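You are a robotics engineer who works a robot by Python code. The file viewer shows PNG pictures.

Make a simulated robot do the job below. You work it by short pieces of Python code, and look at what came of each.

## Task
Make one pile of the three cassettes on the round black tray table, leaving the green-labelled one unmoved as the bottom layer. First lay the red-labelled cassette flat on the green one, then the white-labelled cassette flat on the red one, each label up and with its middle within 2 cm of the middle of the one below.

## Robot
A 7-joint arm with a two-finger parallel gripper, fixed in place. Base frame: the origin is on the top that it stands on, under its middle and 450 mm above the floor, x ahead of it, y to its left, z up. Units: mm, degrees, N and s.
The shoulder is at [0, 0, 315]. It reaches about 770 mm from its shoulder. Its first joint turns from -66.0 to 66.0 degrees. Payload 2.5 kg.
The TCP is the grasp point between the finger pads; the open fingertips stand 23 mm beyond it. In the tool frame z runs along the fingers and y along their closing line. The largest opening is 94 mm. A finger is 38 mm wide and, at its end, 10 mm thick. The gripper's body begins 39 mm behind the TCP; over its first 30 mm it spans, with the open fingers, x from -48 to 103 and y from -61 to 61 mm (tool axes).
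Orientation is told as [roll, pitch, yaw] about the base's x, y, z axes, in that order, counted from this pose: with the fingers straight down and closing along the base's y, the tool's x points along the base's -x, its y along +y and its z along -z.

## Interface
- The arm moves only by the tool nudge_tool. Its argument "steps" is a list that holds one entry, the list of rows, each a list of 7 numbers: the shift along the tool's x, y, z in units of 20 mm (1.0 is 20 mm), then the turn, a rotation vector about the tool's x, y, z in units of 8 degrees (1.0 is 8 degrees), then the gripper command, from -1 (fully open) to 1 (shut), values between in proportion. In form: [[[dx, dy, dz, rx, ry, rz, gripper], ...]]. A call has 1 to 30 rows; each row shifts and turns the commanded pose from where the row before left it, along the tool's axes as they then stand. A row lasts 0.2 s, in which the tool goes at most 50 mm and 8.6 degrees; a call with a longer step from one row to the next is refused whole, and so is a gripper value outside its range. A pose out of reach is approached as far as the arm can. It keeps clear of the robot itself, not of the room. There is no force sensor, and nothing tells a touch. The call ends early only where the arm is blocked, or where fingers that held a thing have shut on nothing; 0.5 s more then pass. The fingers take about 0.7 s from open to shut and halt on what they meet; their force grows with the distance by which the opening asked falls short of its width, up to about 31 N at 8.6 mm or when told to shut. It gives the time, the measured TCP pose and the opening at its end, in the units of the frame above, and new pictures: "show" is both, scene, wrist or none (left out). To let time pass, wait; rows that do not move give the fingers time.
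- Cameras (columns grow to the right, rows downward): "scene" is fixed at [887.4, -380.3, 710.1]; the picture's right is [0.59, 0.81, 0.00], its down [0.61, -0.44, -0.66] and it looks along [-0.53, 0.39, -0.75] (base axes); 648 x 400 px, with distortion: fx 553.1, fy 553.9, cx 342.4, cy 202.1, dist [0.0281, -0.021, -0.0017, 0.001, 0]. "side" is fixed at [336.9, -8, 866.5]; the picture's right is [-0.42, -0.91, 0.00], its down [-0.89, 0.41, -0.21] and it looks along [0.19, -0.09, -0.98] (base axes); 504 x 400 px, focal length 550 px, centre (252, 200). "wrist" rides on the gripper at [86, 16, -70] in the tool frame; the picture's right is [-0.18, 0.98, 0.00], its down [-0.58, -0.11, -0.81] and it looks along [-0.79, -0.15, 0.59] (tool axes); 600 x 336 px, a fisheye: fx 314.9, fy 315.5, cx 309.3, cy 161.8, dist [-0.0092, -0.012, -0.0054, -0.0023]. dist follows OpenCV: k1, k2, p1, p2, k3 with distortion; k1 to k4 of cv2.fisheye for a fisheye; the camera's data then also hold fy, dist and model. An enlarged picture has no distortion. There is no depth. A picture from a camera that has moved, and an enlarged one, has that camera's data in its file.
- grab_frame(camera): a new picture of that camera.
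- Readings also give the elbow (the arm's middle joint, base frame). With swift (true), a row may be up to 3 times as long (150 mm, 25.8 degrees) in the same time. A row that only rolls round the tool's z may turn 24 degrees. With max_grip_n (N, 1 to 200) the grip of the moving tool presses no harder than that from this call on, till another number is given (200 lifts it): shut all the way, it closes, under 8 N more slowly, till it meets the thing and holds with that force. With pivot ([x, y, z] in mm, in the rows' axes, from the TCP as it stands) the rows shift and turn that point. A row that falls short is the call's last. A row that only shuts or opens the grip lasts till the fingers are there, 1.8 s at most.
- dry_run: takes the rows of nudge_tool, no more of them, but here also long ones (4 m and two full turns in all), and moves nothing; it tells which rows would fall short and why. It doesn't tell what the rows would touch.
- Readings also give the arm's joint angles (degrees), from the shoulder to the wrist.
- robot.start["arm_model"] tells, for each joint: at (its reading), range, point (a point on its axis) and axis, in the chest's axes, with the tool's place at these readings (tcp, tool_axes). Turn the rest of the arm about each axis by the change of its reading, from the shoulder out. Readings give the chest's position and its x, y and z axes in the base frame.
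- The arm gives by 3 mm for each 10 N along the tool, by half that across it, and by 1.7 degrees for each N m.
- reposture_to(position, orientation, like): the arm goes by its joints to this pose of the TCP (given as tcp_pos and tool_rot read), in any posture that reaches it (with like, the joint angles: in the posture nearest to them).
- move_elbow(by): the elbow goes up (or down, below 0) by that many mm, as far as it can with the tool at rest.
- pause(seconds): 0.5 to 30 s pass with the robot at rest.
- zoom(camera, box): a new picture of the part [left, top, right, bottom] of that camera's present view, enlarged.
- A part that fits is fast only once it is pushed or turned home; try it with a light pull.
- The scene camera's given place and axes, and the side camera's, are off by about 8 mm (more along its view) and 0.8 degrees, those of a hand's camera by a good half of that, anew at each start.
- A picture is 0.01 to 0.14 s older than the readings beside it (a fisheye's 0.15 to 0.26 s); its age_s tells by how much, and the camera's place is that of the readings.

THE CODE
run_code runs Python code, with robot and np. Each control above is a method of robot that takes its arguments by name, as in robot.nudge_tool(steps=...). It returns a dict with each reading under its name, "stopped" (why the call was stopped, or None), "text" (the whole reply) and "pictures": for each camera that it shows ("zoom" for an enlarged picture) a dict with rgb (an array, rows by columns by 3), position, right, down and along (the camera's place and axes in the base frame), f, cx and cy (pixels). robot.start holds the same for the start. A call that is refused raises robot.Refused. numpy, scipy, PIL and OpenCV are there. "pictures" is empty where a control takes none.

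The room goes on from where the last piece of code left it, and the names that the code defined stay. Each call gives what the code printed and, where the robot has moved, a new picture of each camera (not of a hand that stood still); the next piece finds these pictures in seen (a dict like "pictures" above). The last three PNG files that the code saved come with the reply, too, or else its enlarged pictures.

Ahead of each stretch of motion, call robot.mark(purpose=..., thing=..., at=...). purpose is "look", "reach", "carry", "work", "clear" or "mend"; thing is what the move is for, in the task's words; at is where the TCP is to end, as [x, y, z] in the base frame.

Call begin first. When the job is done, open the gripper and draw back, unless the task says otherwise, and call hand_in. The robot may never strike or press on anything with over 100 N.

Request:
begin()

```text
The code runs in /workdir/runs/start0.
time_s: 0.0
tcp_pos: [318.8, -109.2, 261.0]
tool_rot: [0.0, 0.1, 0.0]
finger_gap: 94.3
joint angles: [19.0, 12.0, 0.1, 117.8, 0.0, 50.1, -18.9]
elbow: [85.1, -27.8, 601.9]
chest position: [0.6, 0.4, 314.3]
chest axes: [[1.0, 0.0, 0.0], [0.0, 1.0, 0.0], [0.0, 0.0, 1.0]]
at 0 s; pictures: scene, wrist, side
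```

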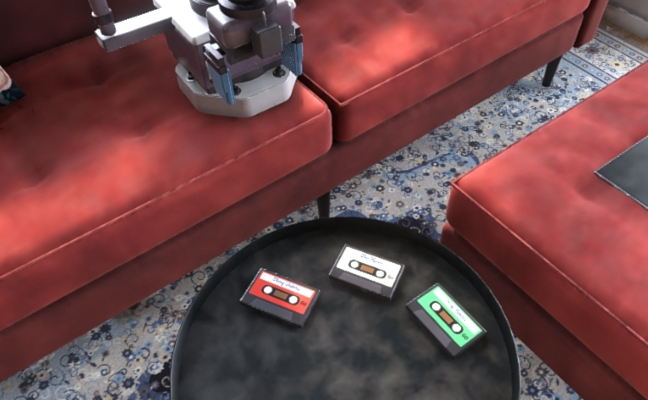

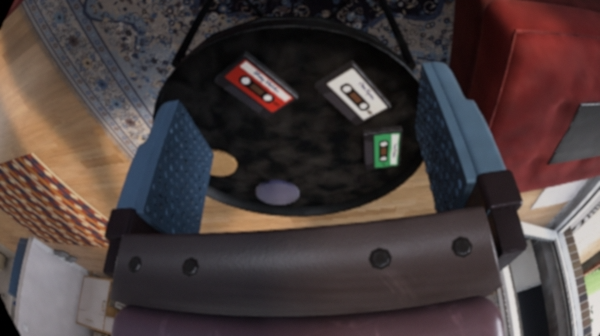

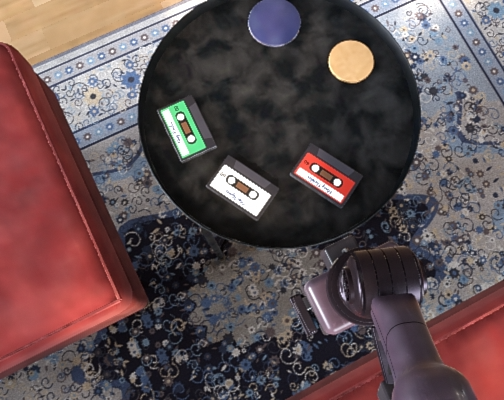

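```python
print(robot.start.keys())
for k,v in robot.start.items():
    if k!='pictures': print(k,v)
for k,p in robot.start['pictures'].items():
    print(k,{a:(b if a!='rgb' else b.shape) for a,b in p.items()})
Z={}
Z['side_r']=robot.zoom(camera='side',box=[276,135,376,220])['pictures']['zoom']
Z['side_w']=robot.zoom(camera='side',box=[192,146,292,231])['pictures']['zoom']
Z['side_g']=robot.zoom(camera='side',box=[137,87,237,172])['pictures']['zoom']
for k,p in Z.items():
    print(k,{a:(b if a!='rgb' else b.shape) for a,b in p.items()})
```

```text
dict_keys(['stopped', 'text', 'time_s', 'tcp_pos', 'tool_rot', 'finger_gap', 'joint angles', 'elbow', 'chest position', 'chest axes', 'pictures', 'arm_model'])
stopped None
text time_s: 0.0
tcp_pos: [318.8, -109.2, 261.0]
tool_rot: [0.0, 0.1, 0.0]
finger_gap: 94.3
joint angles: [19.0, 12.0, 0.1, 117.8, 0.0, 50.1, -18.9]
elbow: [85.1, -27.8, 601.9]
chest position: [0.6, 0.4, 314.3]
chest axes: [[1.0, 0.0, 0.0], [0.0, 1.0, 0.0], [0.0, 0.0, 1.0]]
time_s 0.0
tcp_pos [318.8, -109.2, 261.0]
tool_rot [0.0, 0.1, 0.0]
finger_gap 94.3
joint angles [19.0, 12.0, 0.1, 117.8, 0.0, 50.1, -18.9]
elbow [85.1, -27.8, 601.9]
chest position [0.6, 0.4, 314.3]
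chest axes [[1.0, 0.0, 0.0], [0.0, 1.0, 0.0], [0.0, 0.0, 1.0]]
arm_model {'at': [19.02, 12.03, 0.1, 117.82, -0.03, 50.15, -18.91], 'range': [[-64.0, 64.0], [-84.0, 118.0], [-147.0, 147.0], [2.0, 147.0], [-164.0, 164.0], [-115.0, 115.0], [-172.0, 172.0]], 'point': [[0.0, 0.0, -115.0], [0.0, 0.0, 0.0], [17.7, -6.1, 88.0], [84.4, -29.1, 287.7], [170.8, -58.6, 247.2], [318.9, -109.4, 116.5], [318.9, -109.4, 52.5]], 'axis': [[0.0, 0.0, -1.0], [0.3259, 0.9454, 0.0], [0.1971, -0.068, 0.978], [0.3244, 0.9459, 0.0004], [0.7263, -0.2488, -0.6408], [0.3241, 0.946, 0.0], [0.0, 0.0, -1.0]], 'slides': [False, False, False, False, False, False, False], 'tcp': [318.9, -109.4, -54.5], 'tool_axes': [[-1.0, -0.0001, 0.0], [-0.0001, 1.0, 0.0], [0.0, 0.0, -1.0]]}
scene {'position': array([ 887.4, -380.3,  710.1]), 'right': array([0.587 , 0.8096, 0.    ]), 'down': array([ 0.6109, -0.4429, -0.6563]), 'along': array([-0.5313,  0.3852, -0.7545]), 'f': 553.1, 'cx': 342.4, 'cy': 202.1, 'fy': 553.9, 'dist': array([ 0.0281, -0.021 , -0.0017,  0.001 ,  0.    ]), 'model': 'radial', 'age_s': 0.072, 'rgb': (400, 648, 3)}
wrist {'position': array([231.5, -93.9, 330.5]), 'right': array([1.854e-01, 9.827e-01, 1.000e-04]), 'down': array([ 0.5809, -0.1096,  0.8065]), 'along': array([ 0.7926, -0.1494, -0.5912]), 'f': 314.9, 'cx': 309.3, 'cy': 161.8, 'fy': 315.5, 'dist': array([-0.0092, -0.012 , -0.0054, -0.0023]), 'model': 'fisheye', 'age_s': 0.203, 'rgb': (336, 600, 3)}
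side {'position': array([336.9,  -8. , 866.5]), 'right': array([-0.424 , -0.9057,  0.    ]), 'down': array([-0.8855,  0.4146, -0.2096]), 'along': array([ 0.1899, -0.0889, -0.9778]), 'f': 549.5, 'cx': 252.0, 'cy': 200.0, 'age_s': 0.081, 'rgb': (400, 504, 3)}
side_r {'position': array([336.9,  -8. , 866.5]), 'right': array([-0.424 , -0.9057,  0.    ]), 'down': array([-0.8855,  0.4146, -0.2096]), 'along': array([ 0.1899, -0.0889, -0.9778]), 'f': 2585.9, 'cx': -96.2, 'cy': 305.9, 'age_s': 0.081, 'rgb': (400, 504, 3)}
side_w {'position': array([336.9,  -8. , 866.5]), 'right': array([-0.424 , -0.9057,  0.    ]), 'down': array([-0.8855,  0.4146, -0.2096]), 'along': array([ 0.1899, -0.0889, -0.9778]), 'f': 2585.9, 'cx': 299.1, 'cy': 254.1, 'age_s': 0.081, 'rgb': (400, 504, 3)}
side_g {'position': array([336.9,  -8. , 866.5]), 'right': array([-0.424 , -0.9057,  0.    ]), 'down': array([-0.8855,  0.4146, -0.2096]), 'along': array([ 0.1899, -0.0889, -0.9778]), 'f': 2585.9, 'cx': 557.9, 'cy': 531.8, 'age_s': 0.081, 'rgb': (400, 504, 3)}
at 0 s; pictures: 002_zoom.png, 003_zoom.png, 004_zoom.png
```

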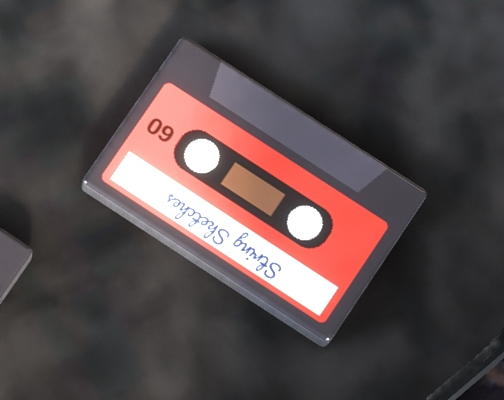

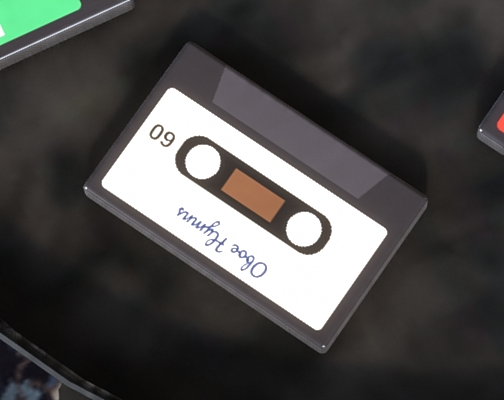

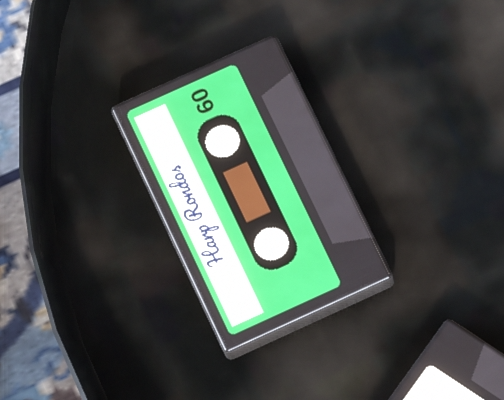

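```python
Z['scene_r']=robot.zoom(camera='scene',box=[220,259,342,334])['pictures']['zoom']
Z['scene_w']=robot.zoom(camera='scene',box=[306,234,428,309])['pictures']['zoom']
Z['scene_g']=robot.zoom(camera='scene',box=[380,277,516,361])['pictures']['zoom']
for k,p in Z.items():
    print(k,{a:(b if a!='rgb' else b.shape) for a,b in p.items() if a in('f','cx','cy','rgb','fy','dist')})
```

```text
side_r {'f': 2585.9, 'cx': -96.2, 'cy': 305.9, 'rgb': (400, 504, 3)}
side_w {'f': 2585.9, 'cx': 299.1, 'cy': 254.1, 'rgb': (400, 504, 3)}
side_g {'f': 2585.9, 'cx': 557.9, 'cy': 531.8, 'rgb': (400, 504, 3)}
scene_r {'f': 2938.1, 'cx': 649.9, 'cy': -301.9, 'rgb': (398, 648, 3)}
scene_w {'f': 2934.8, 'cx': 193.6, 'cy': -169.0, 'rgb': (398, 648, 3)}
scene_g {'f': 2621.8, 'cx': -174.9, 'cy': -353.9, 'rgb': (398, 648, 3)}
at 0 s; pictures: 005_zoom.png, 006_zoom.png, 007_zoom.png
```

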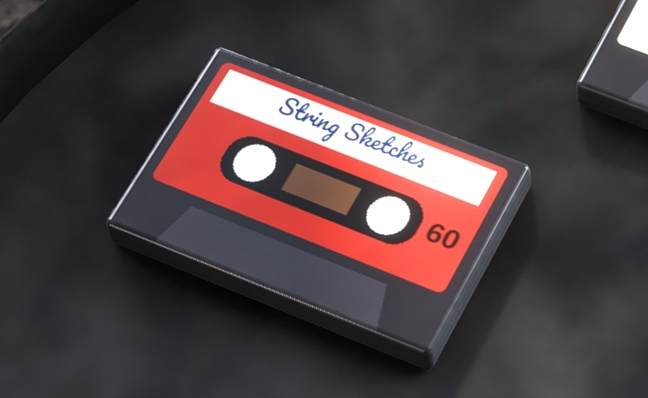

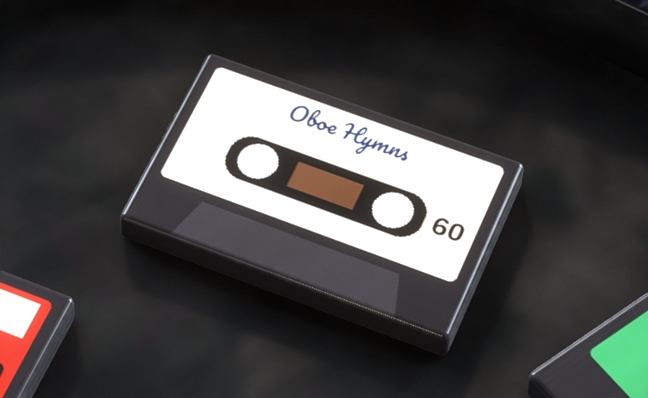

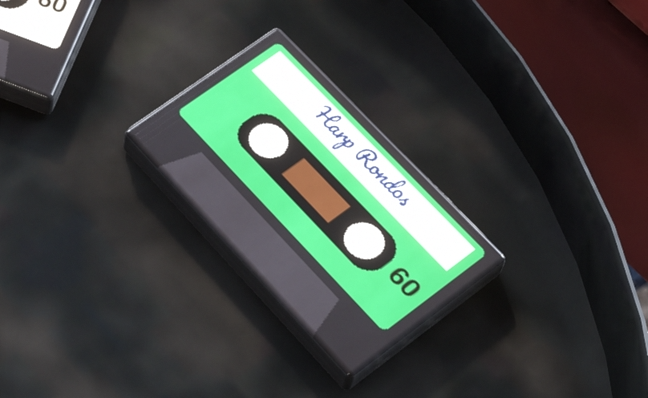

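```python
import cv2
from scipy import ndimage as ndi
from scipy.spatial.transform import Rotation as Rot
from scipy.optimize import least_squares
def blob(p,uv,r=34,th=200):
    im=p['rgb'].astype(float).min(2)
    lab,n=ndi.label(im>th)
    l=lab[int(uv[1]),int(uv[0])]
    ys,xs=np.nonzero(lab==l)
    return np.array([xs.mean(),ys.mean()]),len(xs)
def ray(p,uv):
    fy=p.get('fy',p['f'])
    K=np.array([[p['f'],0,p['cx']],[0,fy,p['cy']],[0,0,1]])
    uv=np.array(uv,float).reshape(1,1,2)
    if p.get('model')=='fisheye': xy=cv2.fisheye.undistortPoints(uv,K,np.array(p['dist'],float))[0,0]
    elif p.get('model')=='radial': xy=cv2.undistortPoints(uv,K,np.array(p['dist'],float))[0,0]
    else: xy=np.array([(uv[0,0,0]-p['cx'])/p['f'],(uv[0,0,1]-p['cy'])/fy])
    d=p['right']*xy[0]+p['down']*xy[1]+p['along']
    return np.array(p['position'],float),d/np.linalg.norm(d)
def tri(rs):
    A=np.zeros((3,3));b=np.zeros(3)
    for o,d in rs:
        M=np.eye(3)-np.outer(d,d);A+=M;b+=M@o
    X=np.linalg.solve(A,b)
    return X,[round(float(np.linalg.norm(np.cross(X-o,d))),1) for o,d in rs]
def onz(p,uv,z):
    o,d=ray(p,uv);return o+d*(z-o[2])/d[2]
pts={'side_r':dict(A=(305,223),B=(202,156),TL=(327,342),TR=(81,184),BR=(182,37),BL=(428,192)),
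'side_w':dict(A=(304,229),B=(203,161),TL=(324,349),TR=(82,188),BR=(189,41),BL=(430,199)),
'side_g':dict(A=(271,243),B=(222,140),TL=(227,354),TR=(110,108),BR=(276,36),BL=(394,277)),
'scene_r':dict(A=(255,163),B=(388,215),TL=(218,47),TR=(531,166),BR=(429,351),BL=(106,221)),
'scene_w':dict(A=(258,160),B=(392,210),TL=(210,54),TR=(523,164),BR=(447,338),BL=(121,215)),
'scene_g':dict(A=(268,140),B=(364,240),TL=(277,27),TR=(505,258),BR=(349,375),BL=(125,131))}
for k in pts:
    for h in 'AB':
        c,n=blob(Z[k],pts[k][h]);print(k,h,c.round(1),n);pts[k][h]=c
np.set_printoptions(precision=1,suppress=True)
P={}
for c in 'rwg':
    P[c]={}
    for h in pts['side_r']:
        X,e=tri([ray(Z[f'{cam}_{c}'],pts[f'{cam}_{c}'][h]) for cam in('side','scene')])
        P[c][h]=X;print(c,h,X,e)
    q=P[c];print('len',np.linalg.norm(q['TL']-q['TR']),np.linalg.norm(q['BL']-q['BR']),'wid',np.linalg.norm(q['TL']-q['BL']),np.linalg.norm(q['TR']-q['BR']),'hub',np.linalg.norm(q['A']-q['B']))
Z['wrist0_r']=robot.zoom(camera='wrist',box=[195,47,325,120])['pictures']['zoom']
Z['wrist0_w']=robot.zoom(camera='wrist',box=[290,56,420,129])['pictures']['zoom']
Z['wrist0_g']=robot.zoom(camera='wrist',box=[330,120,440,182])['pictures']['zoom']
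for k,p in Z.items():
    if 'wrist' in k: print(k,{a:(b if a!='rgb' else b.shape) for a,b in p.items()})
```

```text
side_r A [304.3 222.5] 946
side_r B [201.4 155.6] 944
side_w A [303.4 228.7] 951
side_w B [202.5 161.4] 935
side_g A [271.  243.4] 888
side_g B [222.1 140.7] 867
scene_r A [254.2 162.5] 1209
scene_r B [387.6 215.1] 1285
scene_w A [257.5 160.8] 1099
scene_w B [392.4 209.7] 1138
scene_g A [268.  140.3] 1053
scene_g B [363.8 240.3] 1158
r A [ 471.9 -216.9   19.2] [3.2, 3.2]
r B [ 507.5 -196.1   19.2] [3.0, 3.0]
r TL [ 432.2 -205.3   18. ] [3.3, 3.3]
r TR [ 516.3 -155.2   17. ] [2.9, 2.9]
r BR [ 548.1 -209.1   18.6] [2.8, 2.8]
r BL [ 463.8 -259.1   19.1] [3.7, 3.7]
len 97.9497000578445 97.99018927663 wid 62.428098560015876 62.549191967518645 hub 41.2359038698825
w A [510.4 -87.9  18.8] [2.7, 2.7]
w B [546.  -67.   18.7] [2.6, 2.6]
w TL [470.9 -76.4  17.4] [3.2, 3.2]
w TR [555.1 -26.5  17.3] [2.4, 2.4]
w BR [586.8 -80.5  17.8] [2.7, 2.7]
w BL [ 502.  -130.3   18.5] [3.4, 3.4]
len 97.85669539128045 98.24721255515186 wid 62.28075617361042 62.60170707357178 hub 41.23310925409239
g A [636.6 -37.   18.6] [2.3, 2.3]
g B [677.9 -36.8  18.7] [2.1, 2.1]
g TL [607.6  -7.2  17. ] [2.7, 2.7]
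g TR [705.9  -6.6  17.2] [1.8, 1.8]
g BR [705.8 -69.3  18. ] [2.3, 2.3]
g BL [608.3 -69.9  17.8] [2.9, 2.9]
len 98.27804263613639 97.50616129648677 wid 62.649417466985575 62.69213306200225 hub 41.24304599507121
wrist0_r {'position': array([231.5, -93.9, 330.5]), 'right': array([0.2, 1. , 0. ]), 'down': array([ 0.6, -0.1,  0.8]), 'along': array([ 0.8, -0.1, -0.6]), 'f': 1325.8, 'cx': 530.5, 'cy': 654.3, 'age_s': 0.203, 'rgb': (600, 600, 3)}
wrist0_w {'position': array([231.5, -93.9, 330.5]), 'right': array([0.2, 1. , 0. ]), 'down': array([ 0.6, -0.1,  0.8]), 'along': array([ 0.8, -0.1, -0.6]), 'f': 1341.6, 'cx': 85.5, 'cy': 615.4, 'age_s': 0.203, 'rgb': (600, 600, 3)}
wrist0_g {'position': array([231.5, -93.9, 330.5]), 'right': array([0.2, 1. , 0. ]), 'down': array([ 0.6, -0.1,  0.8]), 'along': array([ 0.8, -0.1, -0.6]), 'f': 1583.7, 'cx': -104.2, 'cy': 358.2, 'age_s': 0.203, 'rgb': (600, 600, 3)}
at 0 s; pictures: 008_zoom.png, 009_zoom.png, 010_zoom.png
```

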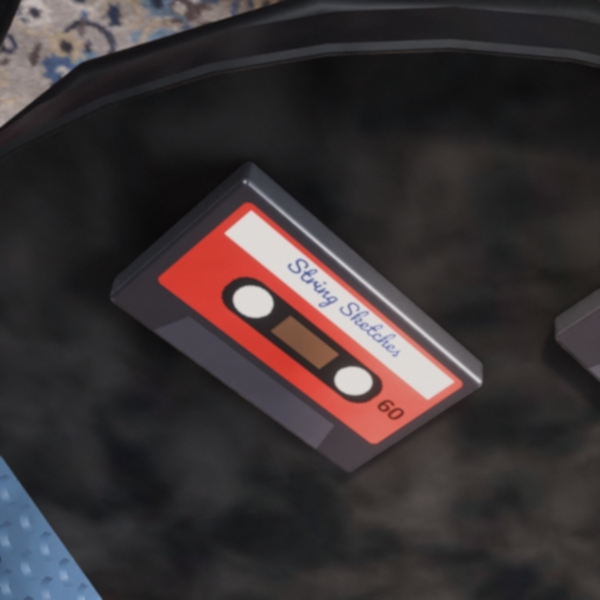

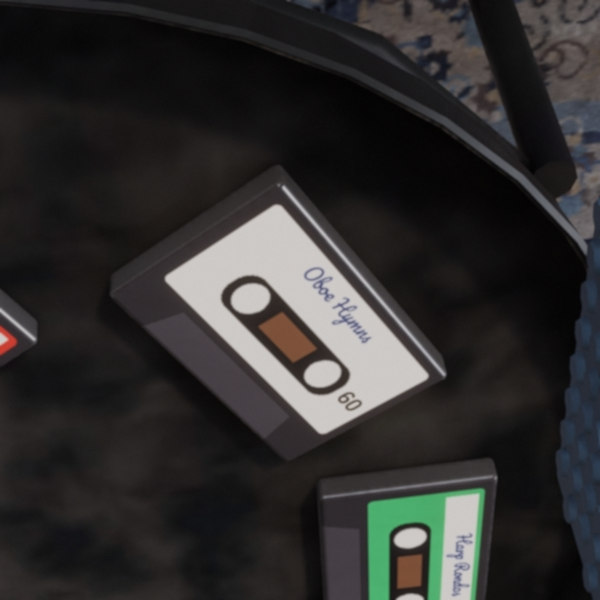

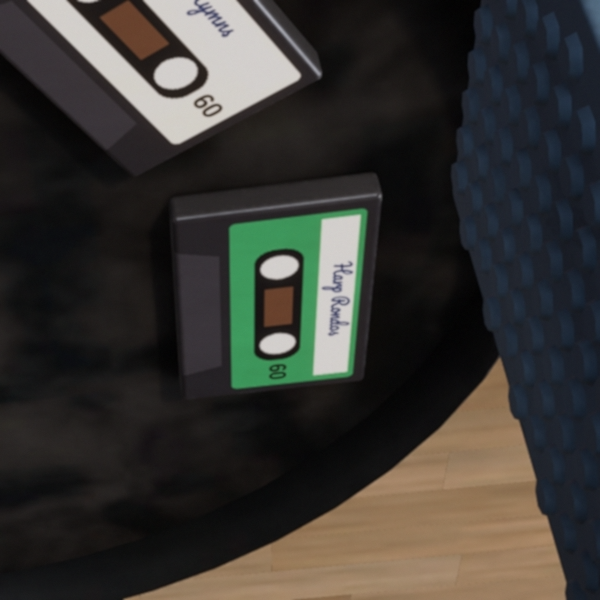

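```python
pts['wrist0_r']=dict(A=(253,301),B=(352,381))
pts['wrist0_w']=dict(A=(250,298),B=(322,374))
pts['wrist0_g']=dict(A=(279,267),B=(277,343))
for c in 'rwg':
    k='wrist0_'+c
    for h in 'AB':
        cc,n=blob(Z[k],pts[k][h],th=130);pts[k][h]=cc
        X,e=tri([ray(Z[f'{cam}_{c}'],pts[f'{cam}_{c}'][h]) for cam in('side','scene','wrist0')])
        print(k,h,cc,n,X,e, onz(Z[k],cc,18.8), onz(Z[k],cc,10))
Z['scene_f']=robot.zoom(camera='scene',box=[160,10,330,115])['pictures']['zoom']
Z['side_f']=robot.zoom(camera='side',box=[280,220,440,347])['pictures']['zoom']
Z['side_t']=robot.zoom(camera='side',box=[110,0,450,270])['pictures']['zoom']
```

```text
wrist0_r A [252.8 301.3] 1030 [ 469.6 -218.6   15. ] [2.4, 5.5, 4.5] [ 463.2 -220.    18.8] [ 469.7 -223.6   10. ]
wrist0_r B [353.  380.4] 874 [ 505.4 -198.    14.6] [2.0, 5.7, 5.0] [ 497.9 -200.2   18.8] [ 505.4 -203.2   10. ]
wrist0_w A [250.1 298.2] 932 [509.  -90.   14.5] [0.8, 5.9, 5.7] [501.8 -95.1  18.8] [509.4 -95.1  10. ]
wrist0_w B [322.2 373.4] 777 [544.9 -69.3  14.1] [0.6, 6.2, 6.3] [536.4 -75.4  18.8] [545.  -74.9  10. ]
wrist0_g A [279.  266.9] 686 [636.2 -39.7  13.6] [1.1, 6.5, 7.4] [624.5 -47.6  18.8] [635.6 -46.3  10. ]
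wrist0_g B [277.1 343.1] 572 [677.6 -39.7  13.4] [1.4, 6.6, 7.8] [664.4 -48.   18.8] [676.6 -46.7  10. ]
at 0 s; pictures: 011_zoom.png, 012_zoom.png, 013_zoom.png
```

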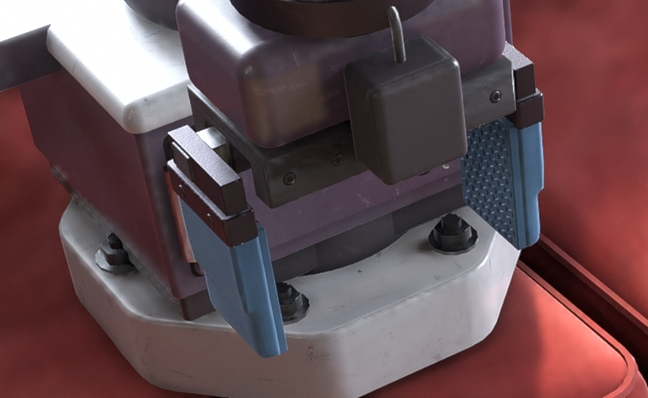

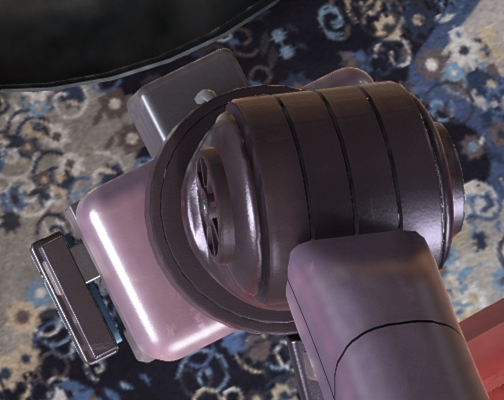

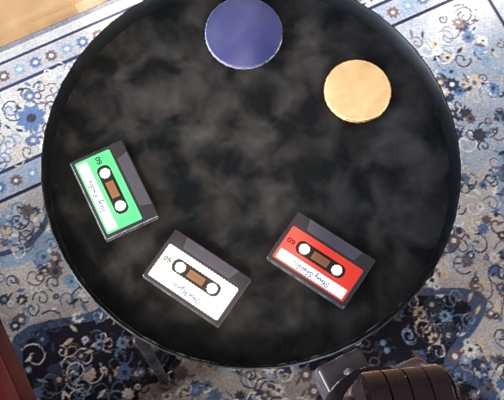

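```python
from PIL import Image
def proj(p,X):
    X=np.atleast_2d(X)-p['position']
    c=np.stack([X@p['right'],X@p['down'],X@p['along']],1)
    K=np.array([[p['f'],0,p['cx']],[0,p.get('fy',p['f']),p['cy']],[0,0,1]])
    if p.get('model')=='fisheye': return cv2.fisheye.projectPoints(c.reshape(-1,1,3),np.zeros(3),np.zeros(3),K,np.array(p['dist'],float))[0].reshape(-1,2)
    if p.get('model')=='radial': return cv2.projectPoints(c,np.zeros(3),np.zeros(3),K,np.array(p['dist'],float))[0].reshape(-1,2)
    return c[:,:2]/c[:,2:]*[K[0,0],K[1,1]]+[p['cx'],p['cy']]
R0=np.diag([-1.,1,-1])
def Rtool(rpy): return Rot.from_euler('xyz',rpy,degrees=True).as_matrix()@R0
Z['scene0_f1']=robot.zoom(camera='scene',box=[170,48,278,115])['pictures']['zoom']
Z['scene0_f2']=robot.zoom(camera='scene',box=[235,22,343,89])['pictures']['zoom']
Z['wrist0_f1']=robot.zoom(camera='wrist',box=[120,85,240,205])['pictures']['zoom']
Z['wrist0_f2']=robot.zoom(camera='wrist',box=[385,45,505,165])['pictures']['zoom']
T0=np.array(robot.start['tcp_pos']);Rt0=Rtool(robot.start['tool_rot'])
def overlay(p,Xs,s=1.5,gam=0.8):
    im=(255*(p['rgb']/255.)**gam).astype(np.uint8)
    im=cv2.resize(im,None,fx=s,fy=s,interpolation=cv2.INTER_CUBIC)
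    if len(Xs):
      for u in proj(p,np.array(Xs,float)):
        u=(u+.5)*s-.5
        if abs(u).max()<1e4: cv2.circle(im,(int(round(u[0])),int(round(u[1]))),2,(255,255,0),-1)
    return im
tips=[T0+Rt0@np.array([x,sy*y,23]) for x in(-19,0,19) for y in(47,57) for sy in(-1,1)]
Image.fromarray(np.vstack([overlay(Z[k],tips,1.5) for k in('scene0_f1','scene0_f2')])).save('a.png')
Image.fromarray(np.hstack([overlay(Z[k],tips,1) for k in('wrist0_f1','wrist0_f2')])).save('b.png')
```

```text
at 0 s; pictures: a.png, b.png
```

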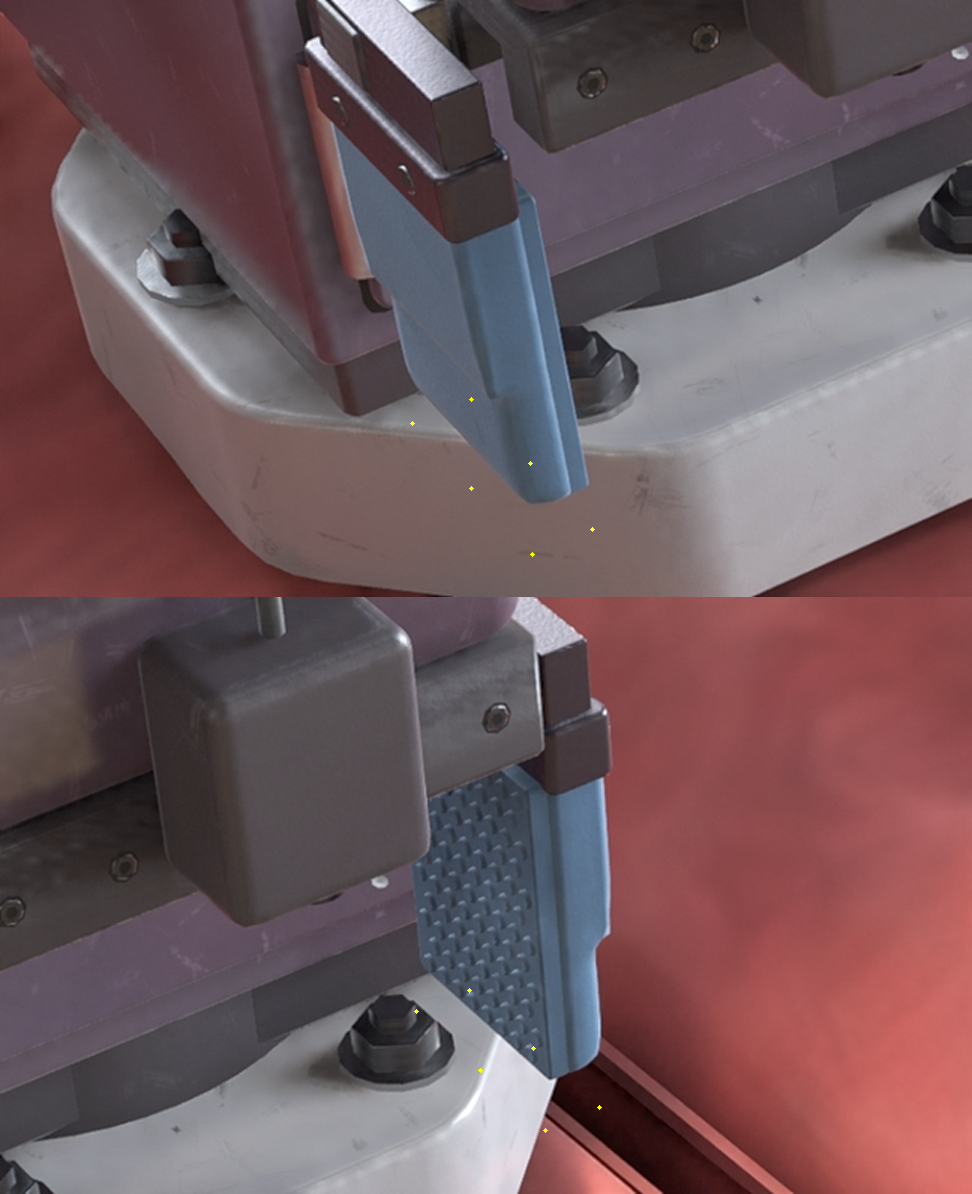

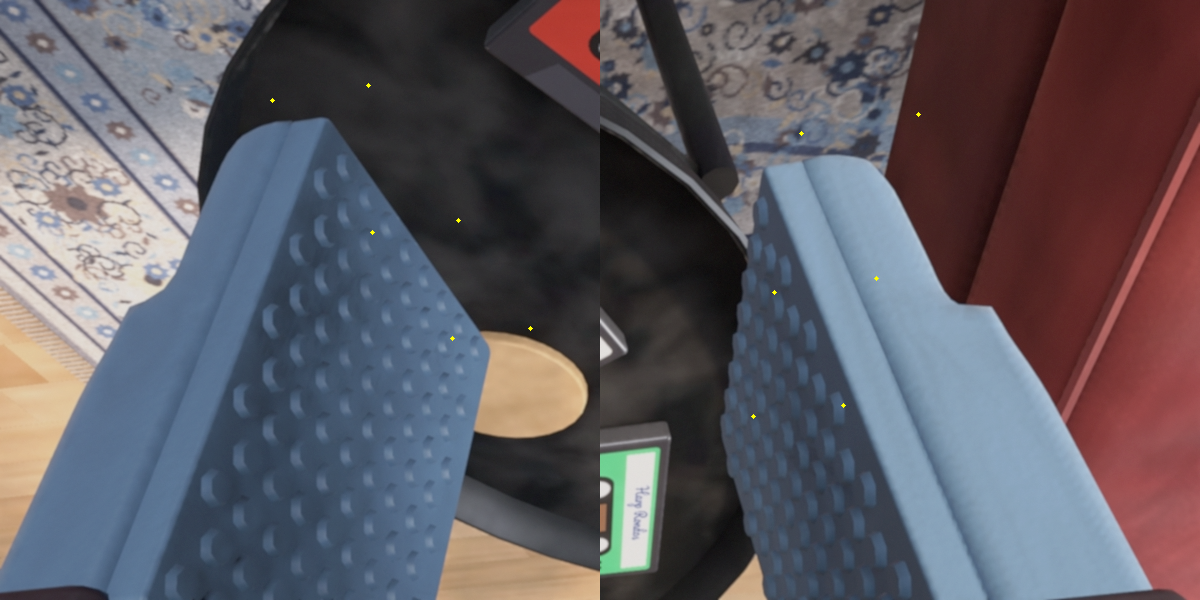

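```python
poses={'0':(T0,Rt0,94.3)}
# obs: (picture key, camera, pose id, kind, id, uv, sigma in mm)
obs=[]
for c in 'rwg':
    for cam,k in(('side','side_'+c),('scene','scene_'+c),('wrist','wrist0_'+c)):
        for h,uv in pts[k].items():
            obs.append((k,cam,'0','cas',(c,h),np.array(uv,float),0.25 if h in('A','B') else 0.8))
f15=lambda u:(np.array(u,float)+.5)/1.5-.5
obs+=[('scene0_f1','scene','0','tip',(-1,-1),f15((588,487)),.6),('scene0_f2','scene','0','tip',(-1,1),f15((551,481)),.6),('scene0_f2','scene','0','tip',(1,1),f15((424,370)),.8),
('wrist0_f1','wrist','0','tip',(1,-1),np.array((328,117.)),.4),('wrist0_f1','wrist','0','tip',(-1,-1),np.array((491,349.)),.4),('wrist0_f2','wrist','0','tip',(1,1),np.array((166,165.)),.4),('wrist0_f2','wrist','0','tip',(-1,1),np.array((123,425.)),1.5)]
cams=['side','scene','wrist']
def BA(obs,init,hubprior=None,verbose=True):
    names=list(init)
    def unpack(x):
        d={c:x[6*i:6*i+6] for i,c in enumerate(cams)}
        g=dict(zip(['ztop','hub','hy','L','W','zc','tx','ty','tz','th'],x[18:28]))
        cs={n:x[28+3*i:31+3*i] for i,n in enumerate(names)}
        pe={n:x[28+3*len(names)+6*i:28+3*len(names)+6*i+6] for i,n in enumerate(poses)}
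        return d,g,cs,pe
    def corr(p,e):
        B=np.stack([p['right'],p['down'],p['along']],1)
        B2=B@Rot.from_rotvec(np.radians(e[3:])).as_matrix()
        q=dict(p);q['position']=p['position']+B@e[:3];q['right'],q['down'],q['along']=B2.T
        return q
    def res(x,det=False):
        d,g,cs,pe=unpack(x);r=[]
        for k,cam,pid,kind,i,uv,s in obs:
            p=corr(Z[k],d[cam]+(pe[pid] if cam=='wrist' and kind=='cas' else 0))
            if kind=='cas':
                cx,cy,ya=cs[i[0]];h=i[1]
                l={'A':(-g['hub']/2,g['hy'],0),'B':(g['hub']/2,g['hy'],0),'TL':(-g['L']/2,g['W']/2,g['zc']),'TR':(g['L']/2,g['W']/2,g['zc']),'BR':(g['L']/2,-g['W']/2,g['zc']),'BL':(-g['L']/2,-g['W']/2,g['zc'])}[h]
                X=Rot.from_euler('z',ya,degrees=True).apply(l)+[cx,cy,g['ztop']+g['th']*init[i[0]][3]]
            else:
                T,R,gap=poses[pid];X=T+R@np.array([i[0]*g['tx'],i[1]*(gap/2+g['ty']),g['tz']])
            e=(proj(p,X)[0]-uv)*((X-p['position'])@p['along'])/p['f']
            if det and np.abs(e/s).max()>1.5: print('  res',k,i,e)
            r+=list(e/s)
        for c in cams:
            sc=0.55 if c=='wrist' else 1
            r+=list(d[c]/(sc*np.array([4.5,4.5,8,.5,.5,.5])))
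        for n in pe: r+=list(pe[n]/np.array([.4,.4,.4,.08,.08,.08]))
        r+=[(g['tx']-18.5)/1,(g['ty']-.5)/.6,(g['tz']-22.7)/.5,(g['zc']+.5)/.7,(g['th']-12)/2]
        if hubprior: r.append((g['hub']-hubprior)/.05)
        return np.array(r)
    x0=np.r_[np.zeros(18),14,42,1.5,100,63.5,0,18.5,.5,23,12,np.concatenate([init[n][:3] for n in names]),np.zeros(6*len(poses))]
    s=least_squares(res,x0);sd=np.sqrt(np.diag(np.linalg.inv(s.jac.T@s.jac)))
    d,g,cs,pe=unpack(s.x);_,gs,css,_=unpack(sd)
    if verbose:
        res(s.x,True);print('cost',round(2*s.cost,1),len(s.fun)-len(x0))
        for c in cams: print(c,np.round(d[c],2).tolist())
        print({k:(round(float(v),2),round(float(gs[k]),2)) for k,v in g.items()})
        for n in cs: print(n,cs[n],css[n])
    return d,g,cs,corr
init={'r':[487,-210,30,0],'w':[527,-82,30,0],'g':[657,-42,0,0]}
D,G,CS,corr=BA(obs,init)
_=BA(obs,init,42)
```

```text
cost 21.7 84
side [-0.1, 1.23, 7.79, -0.01, -0.18, 0.67]
scene [-0.38, 3.03, -0.5, -0.33, -0.11, 0.48]
wrist [2.57, -1.84, -1.42, 0.06, 0.47, 0.14]
{'ztop': (5.81, 1.92), 'hub': (41.61, 0.31), 'hy': (1.13, 0.2), 'L': (98.94, 0.75), 'W': (62.86, 0.55), 'zc': (-0.96, 0.37), 'tx': (18.49, 0.29), 'ty': (0.78, 0.37), 'tz': (22.59, 0.49), 'th': (12.0, 2.0)}
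r [ 489.5 -208.5   30. ] [1.4 1.1 0.3]
w [529.7 -78.8  29.9] [1.6 1.1 0.3]
g [659.7 -39.1  -0.1] [2.4 1.5 0.3]
cost 23.3 85
side [-0.43, 1.03, 3.34, 0.02, -0.21, 0.66]
scene [0.1, 3.66, -6.14, -0.37, -0.08, 0.47]
wrist [2.53, -1.74, -2.23, 0.06, 0.49, 0.14]
{'ztop': (3.92, 1.19), 'hub': (41.99, 0.05), 'hy': (1.14, 0.2), 'L': (99.69, 0.45), 'W': (63.34, 0.4), 'zc': (-0.97, 0.37), 'tx': (18.61, 0.28), 'ty': (1.07, 0.28), 'tz': (22.63, 0.49), 'th': (12.0, 2.0)}
r [ 490.8 -209.2   30. ] [1.  1.  0.3]
w [531.3 -78.5  29.9] [1.  1.1 0.3]
g [662.3 -38.5  -0.1] [1.3 1.4 0.3]
at 0 s; pictures: none, as the robot has not moved
```

```python
def box(c,z,th=12,L=100,W=63.5):
    return [Rot.from_euler('z',c[2],degrees=True).apply([sx*L/2,sy*W/2,0])+[c[0],c[1],z-dz] for sx in(-1,1) for sy in(-1,1) for dz in(0,th)]
ims=[overlay(corr(Z['scene_'+c],D['scene']),box(CS[c],G['ztop'],L=99.3,W=63.2),1.5,.6) for c in 'rg']
Image.fromarray(np.vstack(ims)).save('a.png')
Z['scene_t']=robot.zoom(camera='scene',box=[160,175,530,400])['pictures']['zoom']
Image.fromarray(overlay(Z['scene_t'],[],2,.6)).save('b.png')
Image.fromarray(overlay(Z['side_t'],[],2,.6)).save('c.png')
```

```text
at 0 s; pictures: a.png, b.png, c.png
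```

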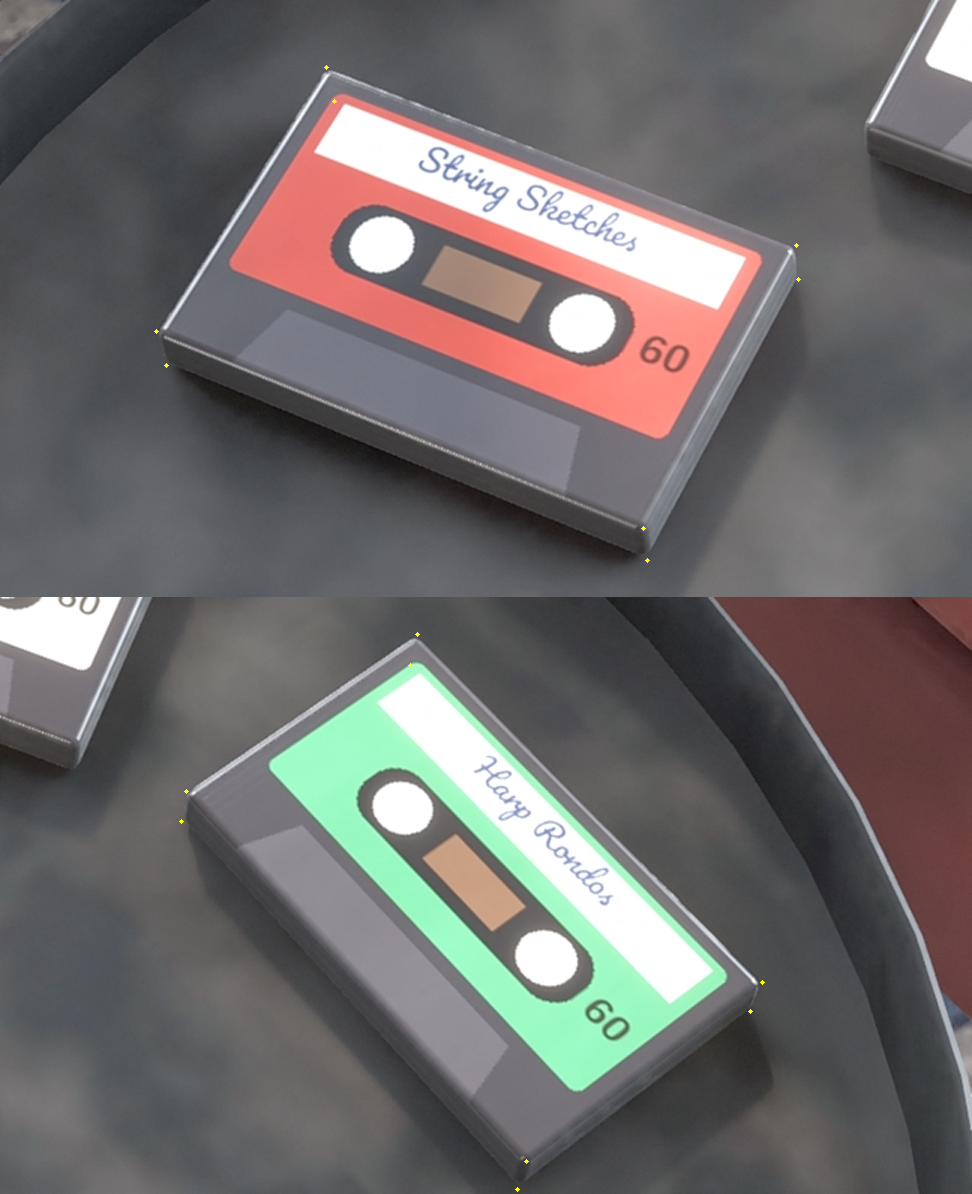

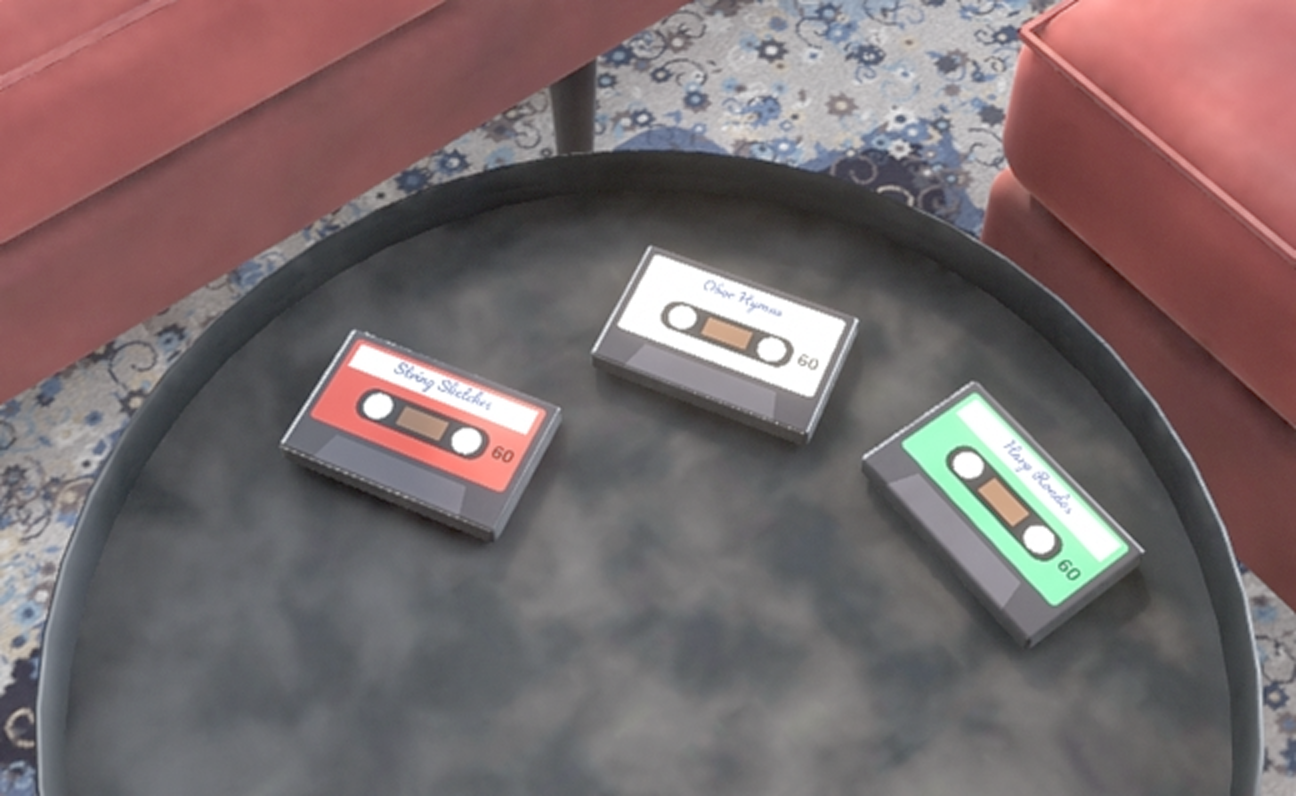

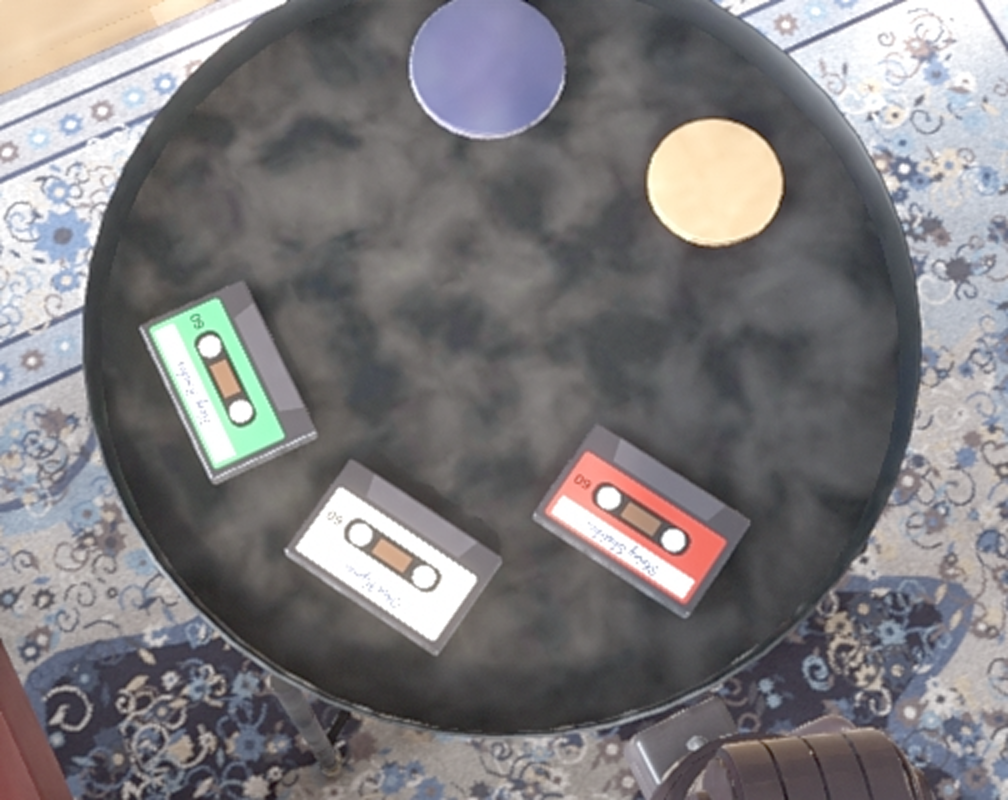

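```python
ps=corr(Z['scene_t'],D['scene']);zt=G['ztop']-12
base=np.array([onz(ps,np.array(u)/2,zt) for u in[(66,720),(120,505),(280,310),(480,213),(700,195),(930,258),(1090,400),(1180,520),(1228,720)]])
s=least_squares(lambda x:np.hypot(*(base[:,:2]-x[:2]).T)-x[2],[630,-190,220]);print(s.x,s.fun);rim=s.x
top=[(40,700),(100,478),(250,288),(450,180),(700,153),(950,222),(1110,350),(1200,475),(1255,660)]
s=least_squares(lambda x:[np.hypot(*(onz(ps,np.array(u)/2,x[0])[:2]-rim[:2]))-x[1] for u in top],[20,222]);print(s.x,s.fun)
cmd=dict(p=np.array([318.9,-109.4,260.5]),R=Rtool([0,0,0]),w=94.)
gv=lambda w:float(np.clip(1-2*w/94,-1,1))
def rows_for(samples,st):
    p,R=st['p'],st['R'];rows=[]
    for q,Rq,w in samples:
        rows.append([*(R.T@(q-p)/20),*(np.degrees(Rot.from_matrix(R.T@Rq).as_rotvec())/8),gv(w)]);p,R=q,Rq
    return [[float(v) for v in r] for r in rows]
def yaw_of(R): return Rot.from_matrix(R@R0).as_euler('xyz',degrees=True)[2]
def path(ctrl,yaw,w,n,st=None,turn=(0,1),grip=(0,1)):
    from math import comb
    st=st or cmd
    C=np.array([st['p']]+[np.array(c,float) for c in ctrl]);m=len(C)-1
    u=np.linspace(0,1,400);B=sum(comb(m,i)*(u**i*(1-u)**(m-i))[:,None]*C[i] for i in range(m+1))
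    L=np.r_[0,np.cumsum(np.linalg.norm(np.diff(B,axis=0),axis=1))];L/=L[-1]
    y0=yaw_of(st['R']);out=[]
    for t in np.arange(1,n+1)/n:
        s=.5-.5*np.cos(np.pi*t)
        q=np.array([np.interp(s,L,B[:,j]) for j in range(3)])
        a=np.clip((s-turn[0])/(turn[1]-turn[0]),0,1);b=np.clip((s-grip[0])/(grip[1]-grip[0]),0,1)
        out.append((q,Rtool([0,0,y0+(yaw-y0)*a]),st['w']+(w-st['w'])*b))
    return out
def go(samples,**kw):
    global last
    last=robot.nudge_tool(steps=[rows_for(samples,cmd)],**kw)
    cmd.update(p=samples[-1][0],R=samples[-1][1],w=samples[-1][2])
    print(last['text']);print('stopped',last['stopped'],'cmd',cmd['p'],round(yaw_of(cmd['R']),1));return last
way=[([490,-209,80],30),([490,-209,18],30),([490,-209,80],30),([661,-39,90],0),([661,-39,30],0),([661,-39,90],0),([530,-79,80],30),([530,-79,18],30),([530,-79,80],30),([661,-39,90],0),([661,-39,42],0),([600,-50,180],0)]
print(robot.dry_run(steps=[rows_for([(np.array(p,float),Rtool([0,0,y]),94) for p,y in way],cmd)])['text'])
```

```text
[ 617.5 -187.3  223.5] [-1.2  0.3  1.5  0.1 -1.3  1.8 -3.6  1.6  0.8]
[ 18.9 228.1] [-2.2 -2.4 -0.7 -0.6 -1.2  2.   1.   2.5  1.7]
would fall short: row 4, 5, 6, 7, 10, 11, 12 (row 4: the arm is stretched; short by 98.0 mm and 12.0 degrees; another posture of the arm reaches the last pose)
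at 0 s; pictures: scene, wrist, side
```

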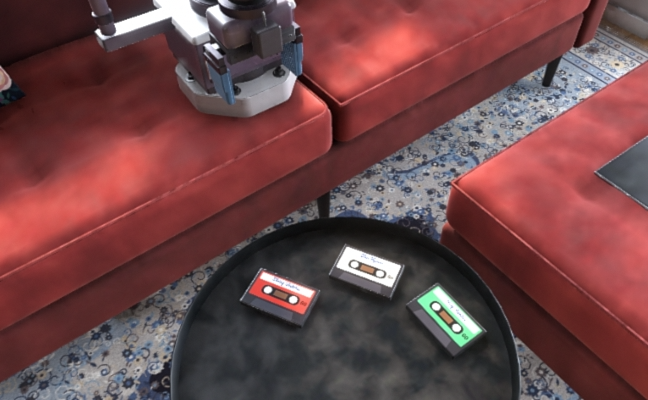

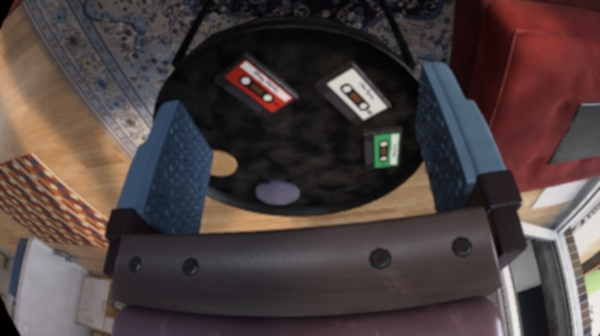

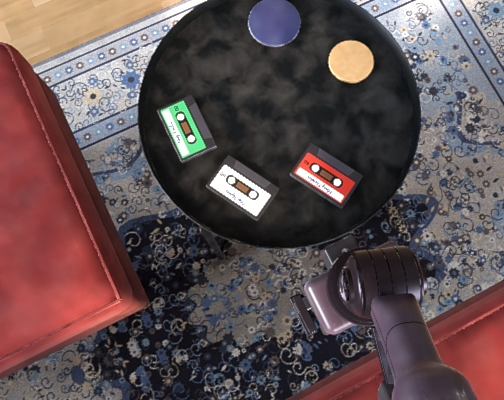

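```python
def grip_pose(c,zbot,th,off,clear=1.5,up=0):
    R=Rtool([0,-th,c[2]]);a=np.radians(c[2]);t=np.radians(th)
    return np.array([c[0]-off*np.cos(a),c[1]-off*np.sin(a),zbot+clear+19*np.sin(t)+23*np.cos(t)+up]),R
print(np.round(Rtool([0,-25,0]),2).tolist())
cr,cw,cg=[490,-209,30],[530.5,-78.7,30],[661,-39,0]
for th,off in[(20,15),(20,22),(22,18),(25,10),(25,15),(25,20),(28,10),(28,15),(30,0),(30,10)]:
    W=[grip_pose(cr,-7,th,off,up=60),grip_pose(cr,-7,th,off),grip_pose(cr,-7,th,off,up=60),grip_pose(cg,5,th,off,up=40),grip_pose(cg,5,th,off),grip_pose(cg,5,th,off,up=50),grip_pose(cw,-7,th,off,up=60),grip_pose(cw,-7,th,off),grip_pose(cw,-7,th,off,up=60),grip_pose(cg,17,th,off,up=40),grip_pose(cg,17,th,off)]
    p,R=W[4];wr=np.linalg.norm(p-171*R[:,2]-[0,0,315])
    print(th,off,round(wr),robot.dry_run(steps=[rows_for([(p,R,94) for p,R in W],cmd)])['text'])
```

```text
[[-0.91, 0.0, 0.42], [0.0, 1.0, 0.0], [-0.42, 0.0, -0.91]]
20 15 601 every row is in reach
20 22 594 every row is in reach
22 18 593 every row is in reach
25 10 593 every row is in reach
25 15 588 every row is in reach
25 20 584 every row is in reach
28 10 586 every row is in reach
28 15 581 every row is in reach
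30 0 592 every row is in reach
30 10 582 every row is in reach
at 0 s; pictures: scene, wrist, side
```

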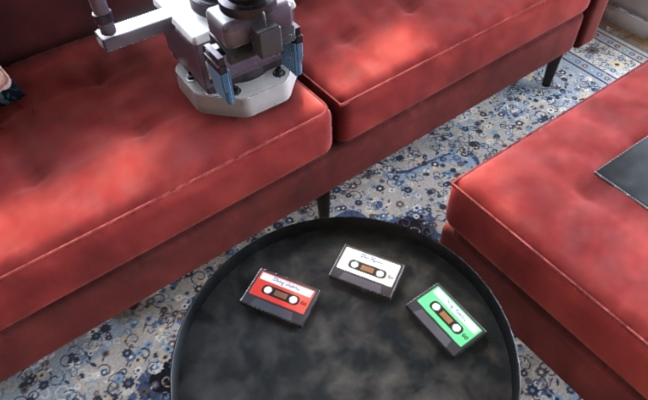

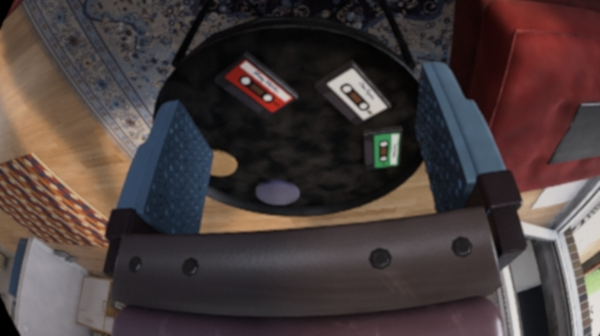

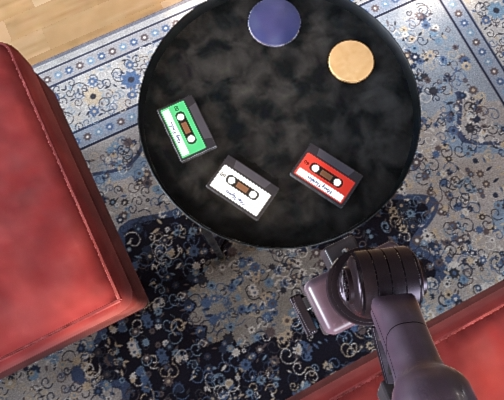

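```python
from math import comb
def path(ctrl,R1,w,n,st=None,turn=(0,1),grip=(0,1)):
    st=st or cmd
    C=np.array([st['p']]+[np.array(c,float) for c in ctrl]);m=len(C)-1
    u=np.linspace(0,1,400);B=sum(comb(m,i)*(u**i*(1-u)**(m-i))[:,None]*C[i] for i in range(m+1))
    L=np.r_[0,np.cumsum(np.linalg.norm(np.diff(B,axis=0),axis=1))];L/=L[-1]
    rv=Rot.from_matrix(st['R'].T@R1).as_rotvec();out=[]
    for t in np.arange(1,n+1)/n:
        s=.5-.5*np.cos(np.pi*t)
        q=np.array([np.interp(s,L,B[:,j]) for j in range(3)])
        a=np.clip((s-turn[0])/(turn[1]-turn[0]),0,1);b=np.clip((s-grip[0])/(grip[1]-grip[0]),0,1)
        out.append((q,st['R']@Rot.from_rotvec(rv*a).as_matrix(),st['w']+(w-st['w'])*b))
    return out
TH,OFF=24,15
p,R=grip_pose(cr,-7,TH,OFF,up=45)
S=path([p+[0,0,70],p],R,94,11,turn=(0,.95))
rw=np.array(rows_for(S,cmd));print(np.linalg.norm(rw[:,:3],axis=1)*20,np.linalg.norm(rw[:,3:6],axis=1)*8)
t=robot.dry_run(steps=[rw.tolist()])['text'];print(t)
if 'every row' in t:
    robot.mark(purpose='reach',thing='red-labelled cassette',at=grip_pose(cr,-7,TH,OFF)[0].tolist())
    go(S)
```

```text
[ 5.6 16.5 26.  33.3 38.  39.6 38.  33.3 25.9 16.4  5.6] [0.8 2.4 3.8 4.8 5.5 5.7 5.5 4.8 3.8 1.2 0. ]
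every row is in reach
time_s: 2.6
tcp_pos: [478.0, -216.2, 67.5]
tool_rot: [0.0, -24.1, 30.2]
finger_gap: 94.3
joint angles: [43.7, 62.7, 19.5, 79.6, 9.4, 29.4, -73.9]
elbow: [209.3, -186.4, 429.9]
joints allow a turn about the tool's z of: [280.0, -130.0]
chest position: [0.6, 0.4, 314.3]
chest axes: [[1.0, 0.0, 0.0], [0.0, 1.0, 0.0], [0.0, 0.0, 1.0]]
stopped None cmd [ 477.  -216.5   68.2] 30.0
at 3 s; pictures: scene, wrist, side
```

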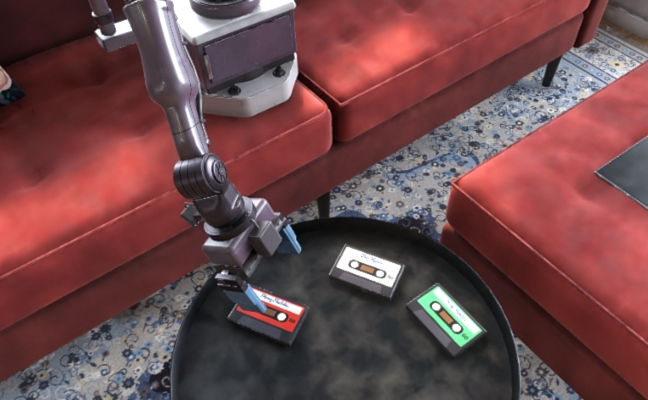

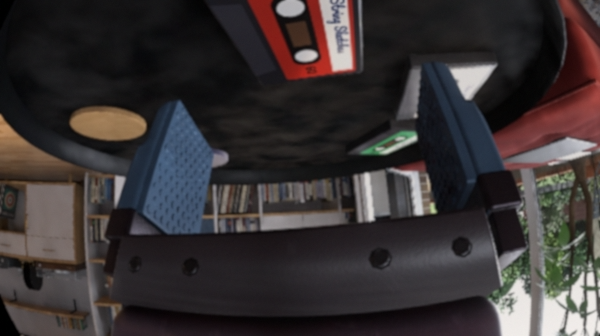

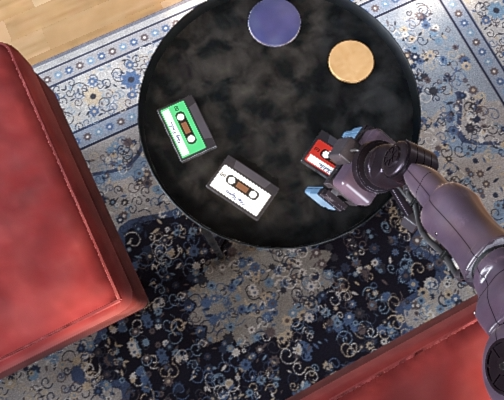

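```python
poses['1']=(np.array(last['tcp_pos']),Rtool(last['tool_rot']),last['finger_gap'])
seen1=dict(seen)
Z['scene1_r']=robot.zoom(camera='scene',box=[205,276,327,351])['pictures']['zoom']
Z['side1_r']=robot.zoom(camera='side',box=[280,118,400,213])['pictures']['zoom']
Z['wrist1_r']=robot.zoom(camera='wrist',box=[230,0,370,100])['pictures']['zoom']
```

```text
at 3 s; pictures: 035_zoom.png, 036_zoom.png, 037_zoom.png
```

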